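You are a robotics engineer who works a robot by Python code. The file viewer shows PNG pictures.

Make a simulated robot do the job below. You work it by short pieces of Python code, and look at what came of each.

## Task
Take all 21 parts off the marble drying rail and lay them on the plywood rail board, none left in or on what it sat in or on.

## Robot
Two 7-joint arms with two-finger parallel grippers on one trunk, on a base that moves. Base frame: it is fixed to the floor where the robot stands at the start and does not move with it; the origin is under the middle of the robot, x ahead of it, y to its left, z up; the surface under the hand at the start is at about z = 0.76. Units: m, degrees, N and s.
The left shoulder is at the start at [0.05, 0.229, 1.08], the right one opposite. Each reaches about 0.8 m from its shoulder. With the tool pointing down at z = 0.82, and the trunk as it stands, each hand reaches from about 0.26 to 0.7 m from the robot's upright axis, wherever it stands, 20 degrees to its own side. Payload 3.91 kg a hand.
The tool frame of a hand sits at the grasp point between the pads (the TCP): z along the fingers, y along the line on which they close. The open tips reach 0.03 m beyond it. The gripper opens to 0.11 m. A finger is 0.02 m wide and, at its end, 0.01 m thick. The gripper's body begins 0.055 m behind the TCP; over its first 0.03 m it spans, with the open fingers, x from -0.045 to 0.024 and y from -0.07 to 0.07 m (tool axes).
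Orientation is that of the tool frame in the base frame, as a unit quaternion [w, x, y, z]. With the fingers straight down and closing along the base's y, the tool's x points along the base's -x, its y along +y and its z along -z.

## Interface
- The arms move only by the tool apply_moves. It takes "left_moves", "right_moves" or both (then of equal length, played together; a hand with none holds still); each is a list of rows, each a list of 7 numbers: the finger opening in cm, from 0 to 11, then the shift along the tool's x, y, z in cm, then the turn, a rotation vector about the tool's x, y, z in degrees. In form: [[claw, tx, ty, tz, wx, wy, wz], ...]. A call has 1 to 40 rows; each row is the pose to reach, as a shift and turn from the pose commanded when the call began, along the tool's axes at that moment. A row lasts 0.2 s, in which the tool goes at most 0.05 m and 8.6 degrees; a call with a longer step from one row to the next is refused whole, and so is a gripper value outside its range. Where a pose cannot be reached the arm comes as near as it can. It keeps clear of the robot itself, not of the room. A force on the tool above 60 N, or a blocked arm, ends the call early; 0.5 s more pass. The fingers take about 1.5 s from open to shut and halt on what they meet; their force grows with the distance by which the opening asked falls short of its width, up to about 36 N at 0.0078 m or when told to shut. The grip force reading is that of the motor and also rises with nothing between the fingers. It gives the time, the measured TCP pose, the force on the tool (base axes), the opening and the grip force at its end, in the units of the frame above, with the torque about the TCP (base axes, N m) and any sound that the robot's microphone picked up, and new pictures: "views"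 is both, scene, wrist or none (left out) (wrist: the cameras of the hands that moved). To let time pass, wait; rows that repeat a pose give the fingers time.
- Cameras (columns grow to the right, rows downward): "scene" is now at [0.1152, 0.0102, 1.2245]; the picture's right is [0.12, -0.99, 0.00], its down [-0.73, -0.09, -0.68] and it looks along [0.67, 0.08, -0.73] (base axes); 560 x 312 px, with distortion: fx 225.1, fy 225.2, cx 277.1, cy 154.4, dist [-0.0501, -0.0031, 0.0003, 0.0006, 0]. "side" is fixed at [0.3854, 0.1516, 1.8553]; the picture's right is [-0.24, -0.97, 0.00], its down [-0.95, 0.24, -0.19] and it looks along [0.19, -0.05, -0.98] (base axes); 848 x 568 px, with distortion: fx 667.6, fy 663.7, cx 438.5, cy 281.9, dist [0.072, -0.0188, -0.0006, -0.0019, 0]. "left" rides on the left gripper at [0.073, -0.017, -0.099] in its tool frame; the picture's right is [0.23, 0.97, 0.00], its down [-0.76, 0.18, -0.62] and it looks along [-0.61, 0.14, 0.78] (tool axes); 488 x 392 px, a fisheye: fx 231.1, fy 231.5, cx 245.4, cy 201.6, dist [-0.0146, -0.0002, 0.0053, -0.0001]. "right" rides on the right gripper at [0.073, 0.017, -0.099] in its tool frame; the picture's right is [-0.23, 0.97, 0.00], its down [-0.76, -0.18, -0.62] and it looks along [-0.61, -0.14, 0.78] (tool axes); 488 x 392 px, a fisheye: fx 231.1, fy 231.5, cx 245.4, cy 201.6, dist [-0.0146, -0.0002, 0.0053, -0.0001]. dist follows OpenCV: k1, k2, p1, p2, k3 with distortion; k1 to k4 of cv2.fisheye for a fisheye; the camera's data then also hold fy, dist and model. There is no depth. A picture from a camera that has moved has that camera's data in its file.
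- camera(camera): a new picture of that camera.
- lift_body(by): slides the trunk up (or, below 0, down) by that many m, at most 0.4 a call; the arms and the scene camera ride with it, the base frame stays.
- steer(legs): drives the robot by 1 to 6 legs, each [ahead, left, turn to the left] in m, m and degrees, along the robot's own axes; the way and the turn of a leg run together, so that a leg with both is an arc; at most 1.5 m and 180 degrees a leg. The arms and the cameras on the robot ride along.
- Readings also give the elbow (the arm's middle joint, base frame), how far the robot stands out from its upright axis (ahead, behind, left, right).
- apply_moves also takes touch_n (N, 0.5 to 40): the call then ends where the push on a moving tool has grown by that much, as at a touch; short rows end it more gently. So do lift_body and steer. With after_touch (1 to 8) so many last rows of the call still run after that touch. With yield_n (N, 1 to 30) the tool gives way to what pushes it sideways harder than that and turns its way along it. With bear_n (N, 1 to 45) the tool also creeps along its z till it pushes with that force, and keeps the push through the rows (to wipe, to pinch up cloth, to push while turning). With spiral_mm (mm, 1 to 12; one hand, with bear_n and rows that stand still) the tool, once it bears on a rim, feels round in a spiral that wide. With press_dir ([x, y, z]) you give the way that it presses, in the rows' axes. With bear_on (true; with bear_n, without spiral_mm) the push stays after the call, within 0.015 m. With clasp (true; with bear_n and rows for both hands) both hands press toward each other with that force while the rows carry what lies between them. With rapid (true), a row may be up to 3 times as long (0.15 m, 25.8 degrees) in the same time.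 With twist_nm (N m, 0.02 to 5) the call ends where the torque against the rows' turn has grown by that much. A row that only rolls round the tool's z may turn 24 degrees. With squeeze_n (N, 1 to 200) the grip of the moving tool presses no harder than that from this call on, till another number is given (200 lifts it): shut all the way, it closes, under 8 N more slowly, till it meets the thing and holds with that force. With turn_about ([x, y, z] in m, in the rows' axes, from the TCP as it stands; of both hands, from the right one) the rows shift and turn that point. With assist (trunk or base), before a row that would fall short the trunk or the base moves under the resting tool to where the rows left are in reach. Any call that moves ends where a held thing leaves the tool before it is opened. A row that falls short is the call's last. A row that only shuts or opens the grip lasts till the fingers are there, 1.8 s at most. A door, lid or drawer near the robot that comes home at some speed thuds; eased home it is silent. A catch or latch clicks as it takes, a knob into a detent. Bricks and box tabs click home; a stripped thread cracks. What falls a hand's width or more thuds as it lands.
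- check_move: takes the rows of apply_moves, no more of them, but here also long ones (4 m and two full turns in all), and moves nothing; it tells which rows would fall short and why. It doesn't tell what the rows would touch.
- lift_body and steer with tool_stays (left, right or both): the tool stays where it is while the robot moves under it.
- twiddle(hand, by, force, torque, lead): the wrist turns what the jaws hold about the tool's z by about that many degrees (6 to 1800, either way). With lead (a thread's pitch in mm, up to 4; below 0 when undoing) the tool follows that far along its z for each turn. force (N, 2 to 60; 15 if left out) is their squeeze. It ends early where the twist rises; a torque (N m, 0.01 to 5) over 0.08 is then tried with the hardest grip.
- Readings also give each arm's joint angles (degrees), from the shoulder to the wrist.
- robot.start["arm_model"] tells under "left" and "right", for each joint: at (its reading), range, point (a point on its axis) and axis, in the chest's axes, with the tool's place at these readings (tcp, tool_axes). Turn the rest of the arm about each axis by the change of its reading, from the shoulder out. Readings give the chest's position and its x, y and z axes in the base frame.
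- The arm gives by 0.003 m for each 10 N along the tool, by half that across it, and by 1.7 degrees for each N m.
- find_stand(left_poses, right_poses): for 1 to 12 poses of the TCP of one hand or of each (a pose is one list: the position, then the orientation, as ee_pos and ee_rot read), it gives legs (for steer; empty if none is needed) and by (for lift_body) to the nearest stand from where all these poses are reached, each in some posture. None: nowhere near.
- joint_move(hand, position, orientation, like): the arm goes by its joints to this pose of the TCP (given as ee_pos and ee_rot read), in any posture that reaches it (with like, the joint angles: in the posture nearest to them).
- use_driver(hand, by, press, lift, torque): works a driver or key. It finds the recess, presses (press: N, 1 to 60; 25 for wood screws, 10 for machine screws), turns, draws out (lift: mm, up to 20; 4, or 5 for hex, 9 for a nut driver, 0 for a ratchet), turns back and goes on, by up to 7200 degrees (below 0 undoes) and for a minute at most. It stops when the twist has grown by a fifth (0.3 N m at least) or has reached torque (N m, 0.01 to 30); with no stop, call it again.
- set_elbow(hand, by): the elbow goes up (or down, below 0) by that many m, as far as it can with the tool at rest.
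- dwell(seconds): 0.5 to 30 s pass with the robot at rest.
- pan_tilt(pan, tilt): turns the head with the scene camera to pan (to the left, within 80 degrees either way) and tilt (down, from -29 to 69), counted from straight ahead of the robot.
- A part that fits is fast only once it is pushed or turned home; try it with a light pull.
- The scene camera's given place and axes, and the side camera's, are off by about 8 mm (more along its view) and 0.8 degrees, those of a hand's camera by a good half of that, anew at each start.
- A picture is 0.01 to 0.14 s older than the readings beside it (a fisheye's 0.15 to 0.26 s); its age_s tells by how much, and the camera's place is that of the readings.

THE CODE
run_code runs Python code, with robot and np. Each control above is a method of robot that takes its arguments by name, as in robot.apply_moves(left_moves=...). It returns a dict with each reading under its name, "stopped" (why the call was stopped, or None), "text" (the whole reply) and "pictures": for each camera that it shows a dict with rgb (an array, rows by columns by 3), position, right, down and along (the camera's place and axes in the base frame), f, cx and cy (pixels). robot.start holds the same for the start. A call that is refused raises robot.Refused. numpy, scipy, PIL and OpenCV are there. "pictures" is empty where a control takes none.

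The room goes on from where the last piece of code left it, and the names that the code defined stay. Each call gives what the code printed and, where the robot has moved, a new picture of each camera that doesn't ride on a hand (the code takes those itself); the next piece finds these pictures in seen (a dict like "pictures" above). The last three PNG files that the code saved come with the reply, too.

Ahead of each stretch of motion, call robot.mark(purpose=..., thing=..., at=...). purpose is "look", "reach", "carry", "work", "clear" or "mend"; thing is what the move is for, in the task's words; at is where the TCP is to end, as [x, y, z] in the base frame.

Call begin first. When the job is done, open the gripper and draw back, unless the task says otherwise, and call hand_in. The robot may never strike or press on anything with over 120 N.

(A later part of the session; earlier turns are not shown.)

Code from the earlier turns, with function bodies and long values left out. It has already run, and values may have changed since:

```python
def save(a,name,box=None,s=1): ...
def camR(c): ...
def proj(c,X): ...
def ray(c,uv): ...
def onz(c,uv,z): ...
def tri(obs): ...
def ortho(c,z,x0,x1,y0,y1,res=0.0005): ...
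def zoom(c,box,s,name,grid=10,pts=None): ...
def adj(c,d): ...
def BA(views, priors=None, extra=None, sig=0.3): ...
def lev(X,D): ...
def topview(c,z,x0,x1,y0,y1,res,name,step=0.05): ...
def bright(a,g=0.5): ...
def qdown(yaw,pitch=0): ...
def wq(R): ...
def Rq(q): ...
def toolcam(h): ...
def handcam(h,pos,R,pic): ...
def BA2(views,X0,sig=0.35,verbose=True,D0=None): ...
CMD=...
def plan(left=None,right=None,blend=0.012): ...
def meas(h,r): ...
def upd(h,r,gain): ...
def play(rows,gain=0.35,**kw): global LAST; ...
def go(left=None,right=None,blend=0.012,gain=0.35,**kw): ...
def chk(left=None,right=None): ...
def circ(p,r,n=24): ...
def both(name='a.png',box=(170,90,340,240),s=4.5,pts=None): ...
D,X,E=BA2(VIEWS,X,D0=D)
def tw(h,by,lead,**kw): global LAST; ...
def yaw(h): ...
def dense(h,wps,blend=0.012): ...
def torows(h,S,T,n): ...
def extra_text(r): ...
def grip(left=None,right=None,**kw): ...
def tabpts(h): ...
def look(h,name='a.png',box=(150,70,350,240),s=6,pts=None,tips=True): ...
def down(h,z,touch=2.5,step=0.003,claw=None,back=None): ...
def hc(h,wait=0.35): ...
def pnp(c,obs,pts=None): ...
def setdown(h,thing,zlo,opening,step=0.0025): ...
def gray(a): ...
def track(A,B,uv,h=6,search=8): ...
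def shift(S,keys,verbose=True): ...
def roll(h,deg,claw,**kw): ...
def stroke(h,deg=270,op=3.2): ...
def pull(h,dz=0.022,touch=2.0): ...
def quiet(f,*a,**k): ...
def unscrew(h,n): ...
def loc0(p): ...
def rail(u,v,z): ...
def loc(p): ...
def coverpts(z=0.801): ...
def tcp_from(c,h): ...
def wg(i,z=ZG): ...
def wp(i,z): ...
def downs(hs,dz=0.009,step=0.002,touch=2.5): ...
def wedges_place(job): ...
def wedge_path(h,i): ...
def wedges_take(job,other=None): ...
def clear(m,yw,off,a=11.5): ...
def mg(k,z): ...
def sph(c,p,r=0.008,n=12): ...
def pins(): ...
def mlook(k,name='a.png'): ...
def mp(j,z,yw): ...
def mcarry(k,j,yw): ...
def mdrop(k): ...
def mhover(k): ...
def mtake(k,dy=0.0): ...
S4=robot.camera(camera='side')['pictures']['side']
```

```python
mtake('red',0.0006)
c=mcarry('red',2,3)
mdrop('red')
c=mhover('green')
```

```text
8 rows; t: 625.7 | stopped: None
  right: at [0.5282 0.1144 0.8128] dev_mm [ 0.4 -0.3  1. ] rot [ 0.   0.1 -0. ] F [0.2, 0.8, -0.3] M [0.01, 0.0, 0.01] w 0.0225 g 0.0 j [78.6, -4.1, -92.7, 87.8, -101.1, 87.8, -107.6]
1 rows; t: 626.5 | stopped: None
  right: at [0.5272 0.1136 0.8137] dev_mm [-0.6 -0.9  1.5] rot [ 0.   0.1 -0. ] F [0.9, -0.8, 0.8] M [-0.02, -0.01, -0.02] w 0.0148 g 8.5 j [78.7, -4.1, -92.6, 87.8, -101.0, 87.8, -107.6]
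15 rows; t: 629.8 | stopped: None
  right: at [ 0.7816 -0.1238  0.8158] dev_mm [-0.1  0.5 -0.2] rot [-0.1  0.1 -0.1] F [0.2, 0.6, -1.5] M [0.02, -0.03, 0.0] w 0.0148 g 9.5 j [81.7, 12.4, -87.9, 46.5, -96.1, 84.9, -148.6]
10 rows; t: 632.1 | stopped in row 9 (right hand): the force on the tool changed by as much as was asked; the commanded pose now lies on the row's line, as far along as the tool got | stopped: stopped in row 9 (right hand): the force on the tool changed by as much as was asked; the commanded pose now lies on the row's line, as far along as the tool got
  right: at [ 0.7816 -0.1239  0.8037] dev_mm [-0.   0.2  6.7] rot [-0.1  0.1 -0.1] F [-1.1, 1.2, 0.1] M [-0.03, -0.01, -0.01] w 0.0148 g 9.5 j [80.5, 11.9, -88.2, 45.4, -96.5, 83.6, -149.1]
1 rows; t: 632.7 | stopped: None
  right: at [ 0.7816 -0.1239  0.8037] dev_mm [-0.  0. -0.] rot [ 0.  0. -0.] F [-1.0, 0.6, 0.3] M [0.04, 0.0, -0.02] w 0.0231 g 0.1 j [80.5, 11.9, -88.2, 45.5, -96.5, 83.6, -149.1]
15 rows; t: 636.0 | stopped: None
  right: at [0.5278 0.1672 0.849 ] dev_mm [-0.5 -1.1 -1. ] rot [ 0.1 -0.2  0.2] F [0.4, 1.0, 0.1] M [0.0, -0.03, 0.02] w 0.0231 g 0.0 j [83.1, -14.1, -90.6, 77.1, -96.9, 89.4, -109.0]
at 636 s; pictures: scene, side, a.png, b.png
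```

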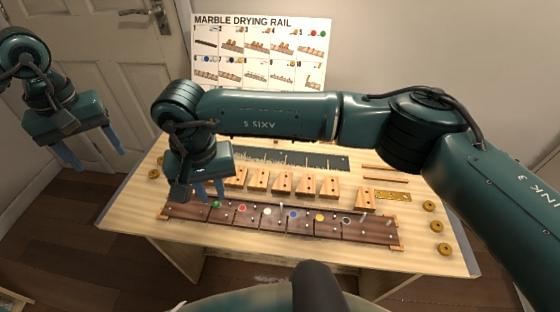

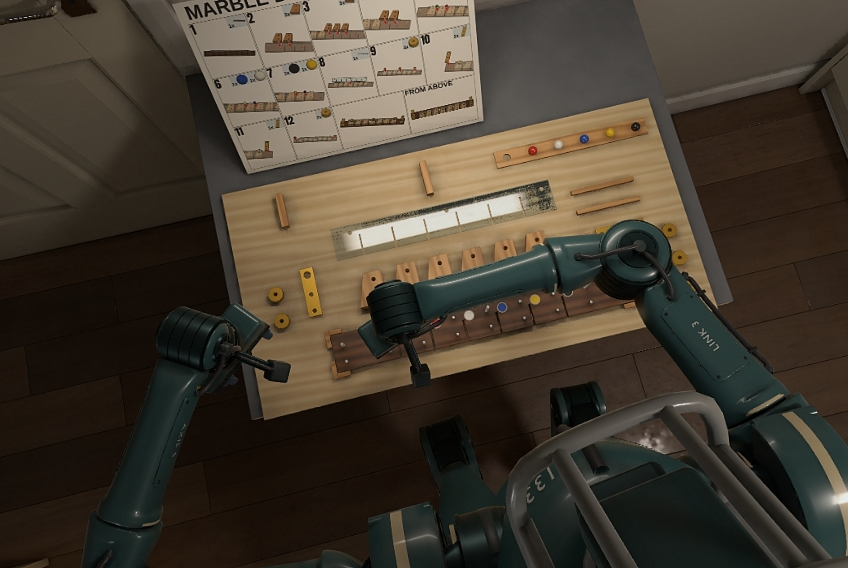

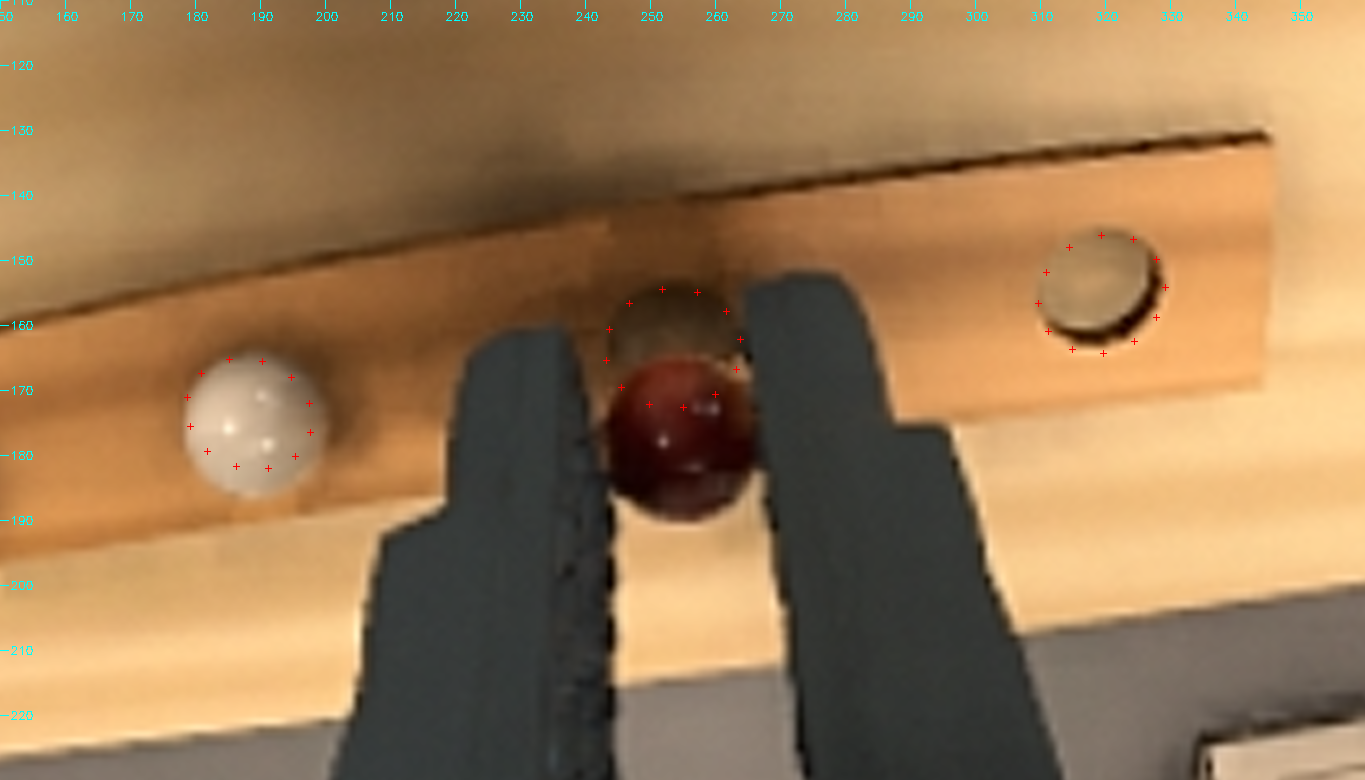

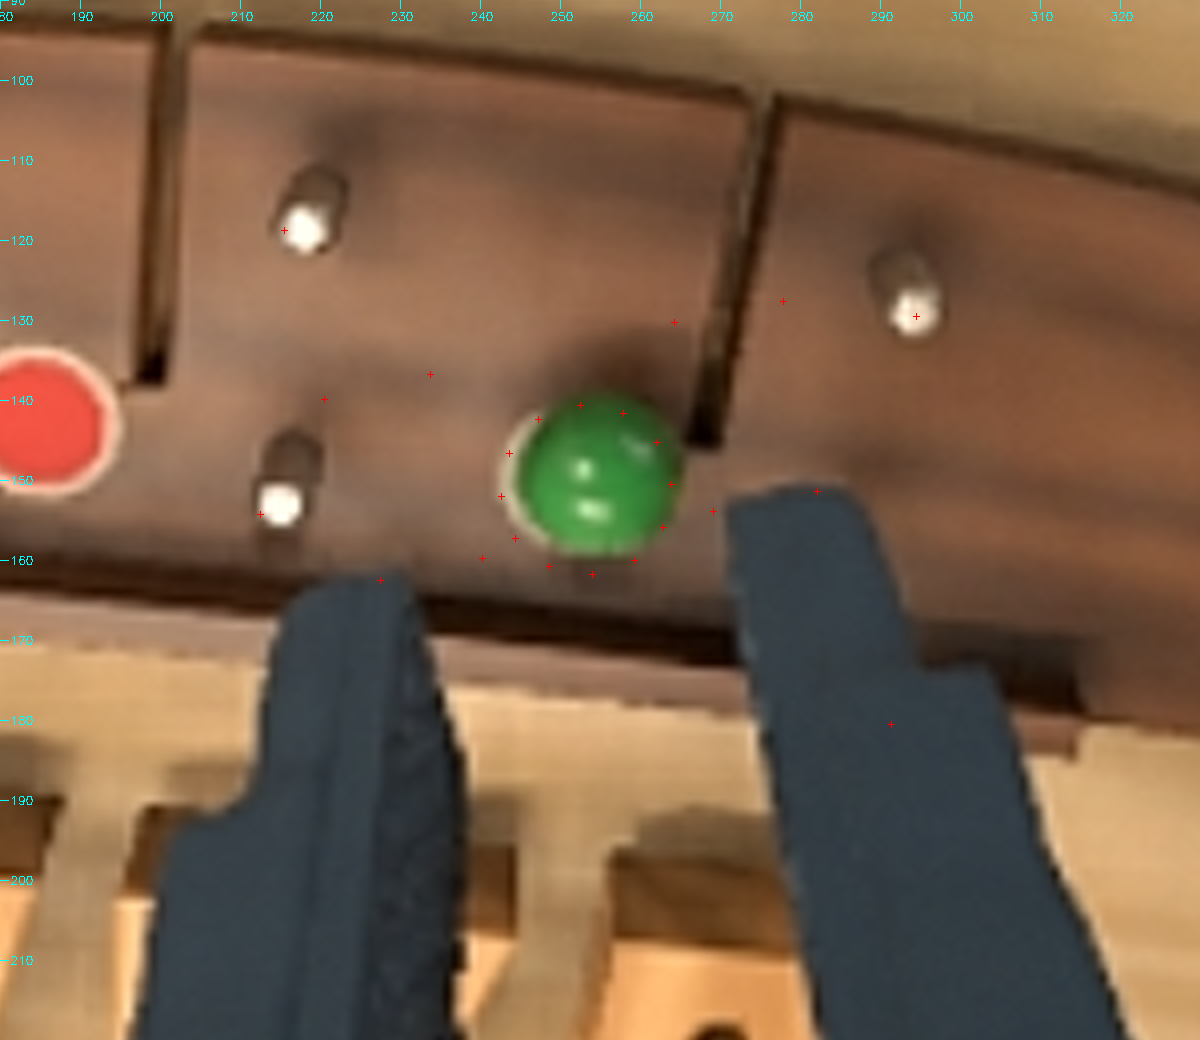

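```python
mtake('green',0.0008)
c=mcarry('green',1,6)
mdrop('green')
robot.mark(purpose='clear',thing='green marble',at=[0.52,-0.42,0.94])
p=CMD['right'][0].copy()
r=go(right=[(p+[0,0,0.05],None,None,0.5),([0.72,-0.16,0.90],None,None),([0.52,-0.42,0.94],qdown(-10),6.8)])
S5=robot.camera(camera='side')['pictures']['side'];C5=robot.camera(camera='scene')['pictures']['scene']
topview(adj(S5,D['side']),0.775,0.42,0.88,-0.38,0.44,0.00055,'a.png')
zoom(C5,(90,100,490,290),3.9,'b.png',grid=0)
```

```text
8 rows; t: 638.1 | stopped: None
  right: at [0.5289 0.1679 0.8115] dev_mm [ 0.8 -1.1 -0.3] rot [ 0.2 -0.1  0.1] F [-0.4, 0.0, -0.4] M [-0.02, -0.03, 0.02] w 0.0231 g 0.1 j [79.7, -14.4, -94.1, 75.3, -99.4, 85.8, -109.8]
1 rows; t: 639.3 | stopped: None
  right: at [0.5288 0.168  0.8114] dev_mm [ 0.5 -0.7 -0.3] rot [ 0.1 -0.1  0.1] F [-0.2, -0.5, -1.1] M [0.0, -0.02, 0.01] w 0.0151 g 8.9 j [79.7, -14.4, -94.2, 75.3, -99.4, 85.8, -109.8]
16 rows; t: 642.8 | stopped: None
  right: at [ 0.7818 -0.0804  0.8154] dev_mm [-0.4 -1.4 -0.6] rot [-0.2  0.2 -0.2] F [-0.2, 0.1, -0.2] M [0.03, -0.02, -0.01] w 0.0151 g 9.0 j [82.3, 5.2, -89.0, 40.7, -95.3, 84.6, -150.1]
10 rows; t: 645.1 | stopped in row 9 (right hand): the force on the tool changed by as much as was asked; the commanded pose now lies on the row's line, as far along as the tool got | stopped: stopped in row 9 (right hand): the force on the tool changed by as much as was asked; the commanded pose now lies on the row's line, as far along as the tool got
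  right: at [ 0.7822 -0.0796  0.8031] dev_mm [ 0.  -0.2  6.1] rot [-0.1  0.1 -0.1] F [-0.1, 1.1, 1.1] M [0.03, -0.03, 0.0] w 0.0151 g 8.9 j [81.2, 4.7, -89.4, 39.6, -95.6, 83.4, -150.6]
1 rows; t: 645.7 | stopped: None
  right: at [ 0.7821 -0.0796  0.8031] dev_mm [-0.  0. -0.] rot [ 0. -0.  0.] F [0.3, -0.7, -1.4] M [0.01, -0.01, 0.02] w 0.0228 g 0.1 j [81.2, 4.7, -89.4, 39.6, -95.6, 83.4, -150.6]
15 rows; t: 649.2 | stopped: None
  right: at [ 0.5205 -0.4195  0.9384] dev_mm [ 0.5  0.5 -1.6] rot [0.4 0.1 0.1] F [-1.0, 0.1, 0.7] M [0.0, 0.0, 0.0] w 0.0682 g 0.0 j [88.6, 88.8, -78.8, 115.4, -85.4, 98.8, -143.1]
at 649 s; pictures: scene, side, a.png, b.png
```

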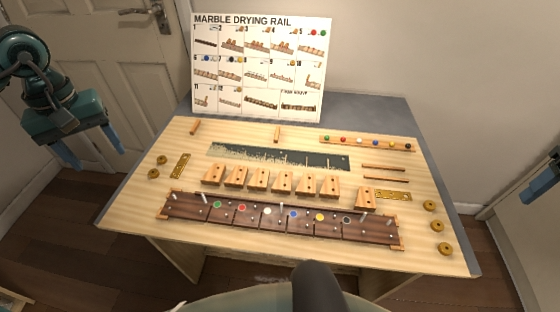

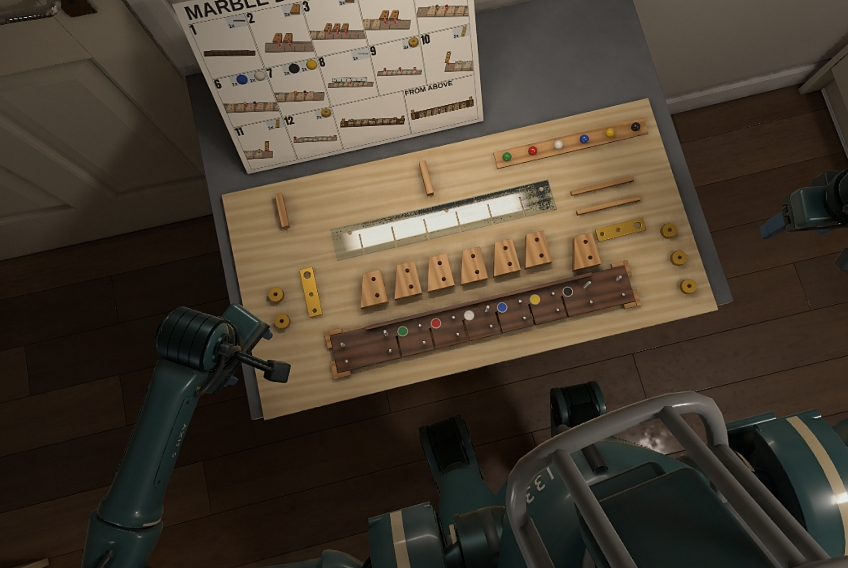

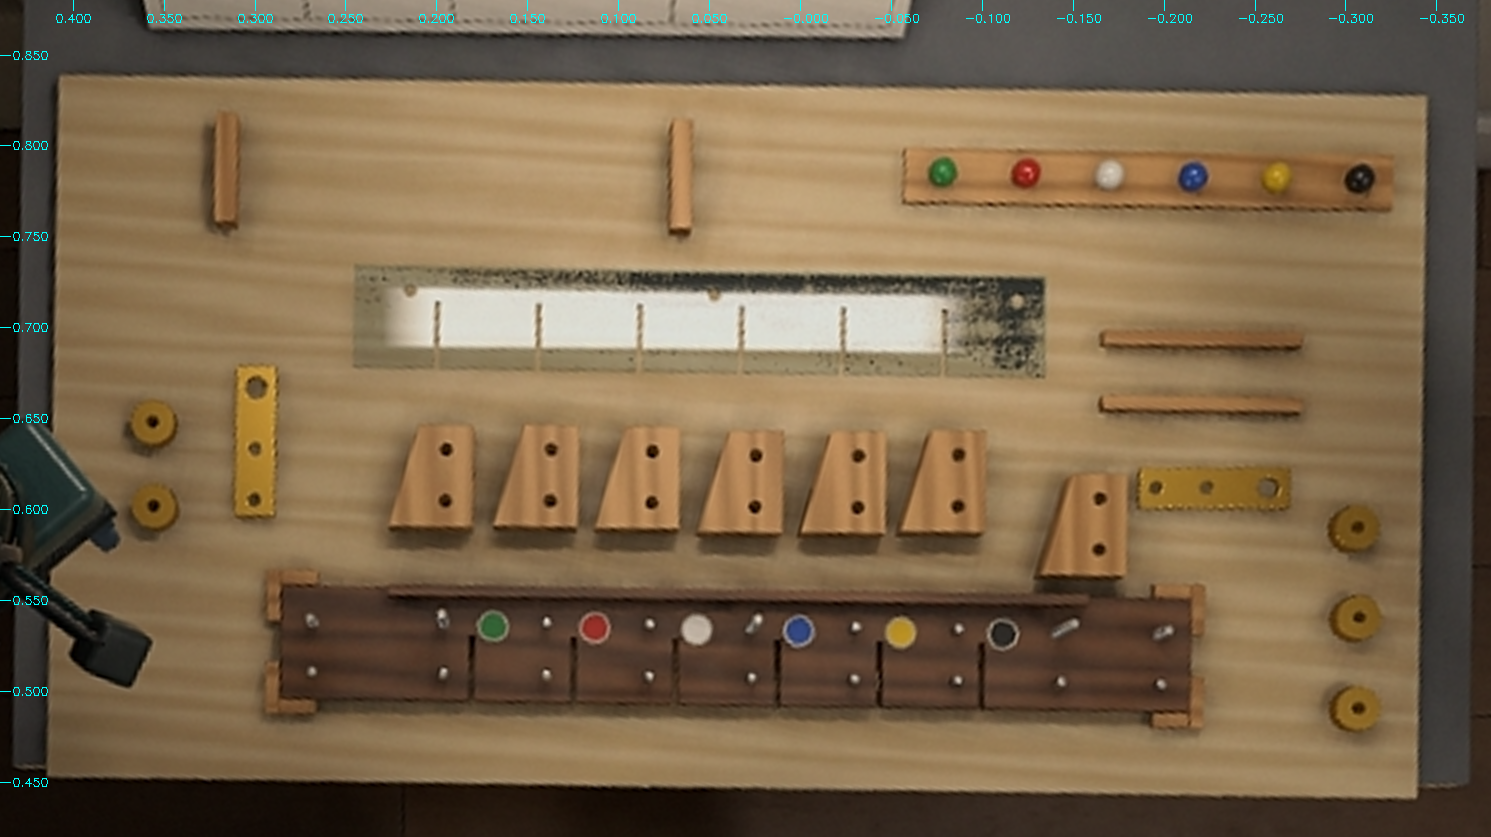

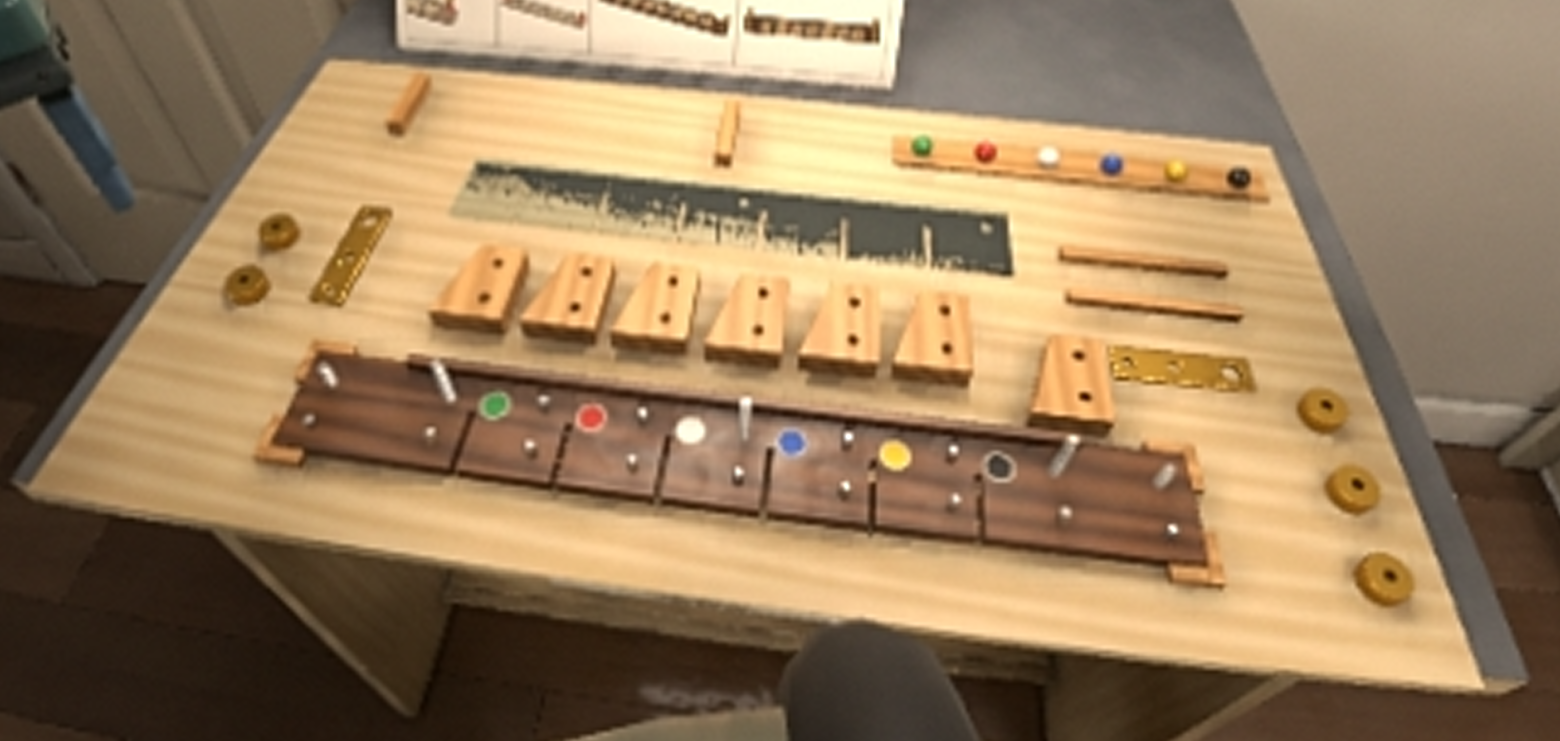

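Request:
hand_in()

```text
Handed in.
```

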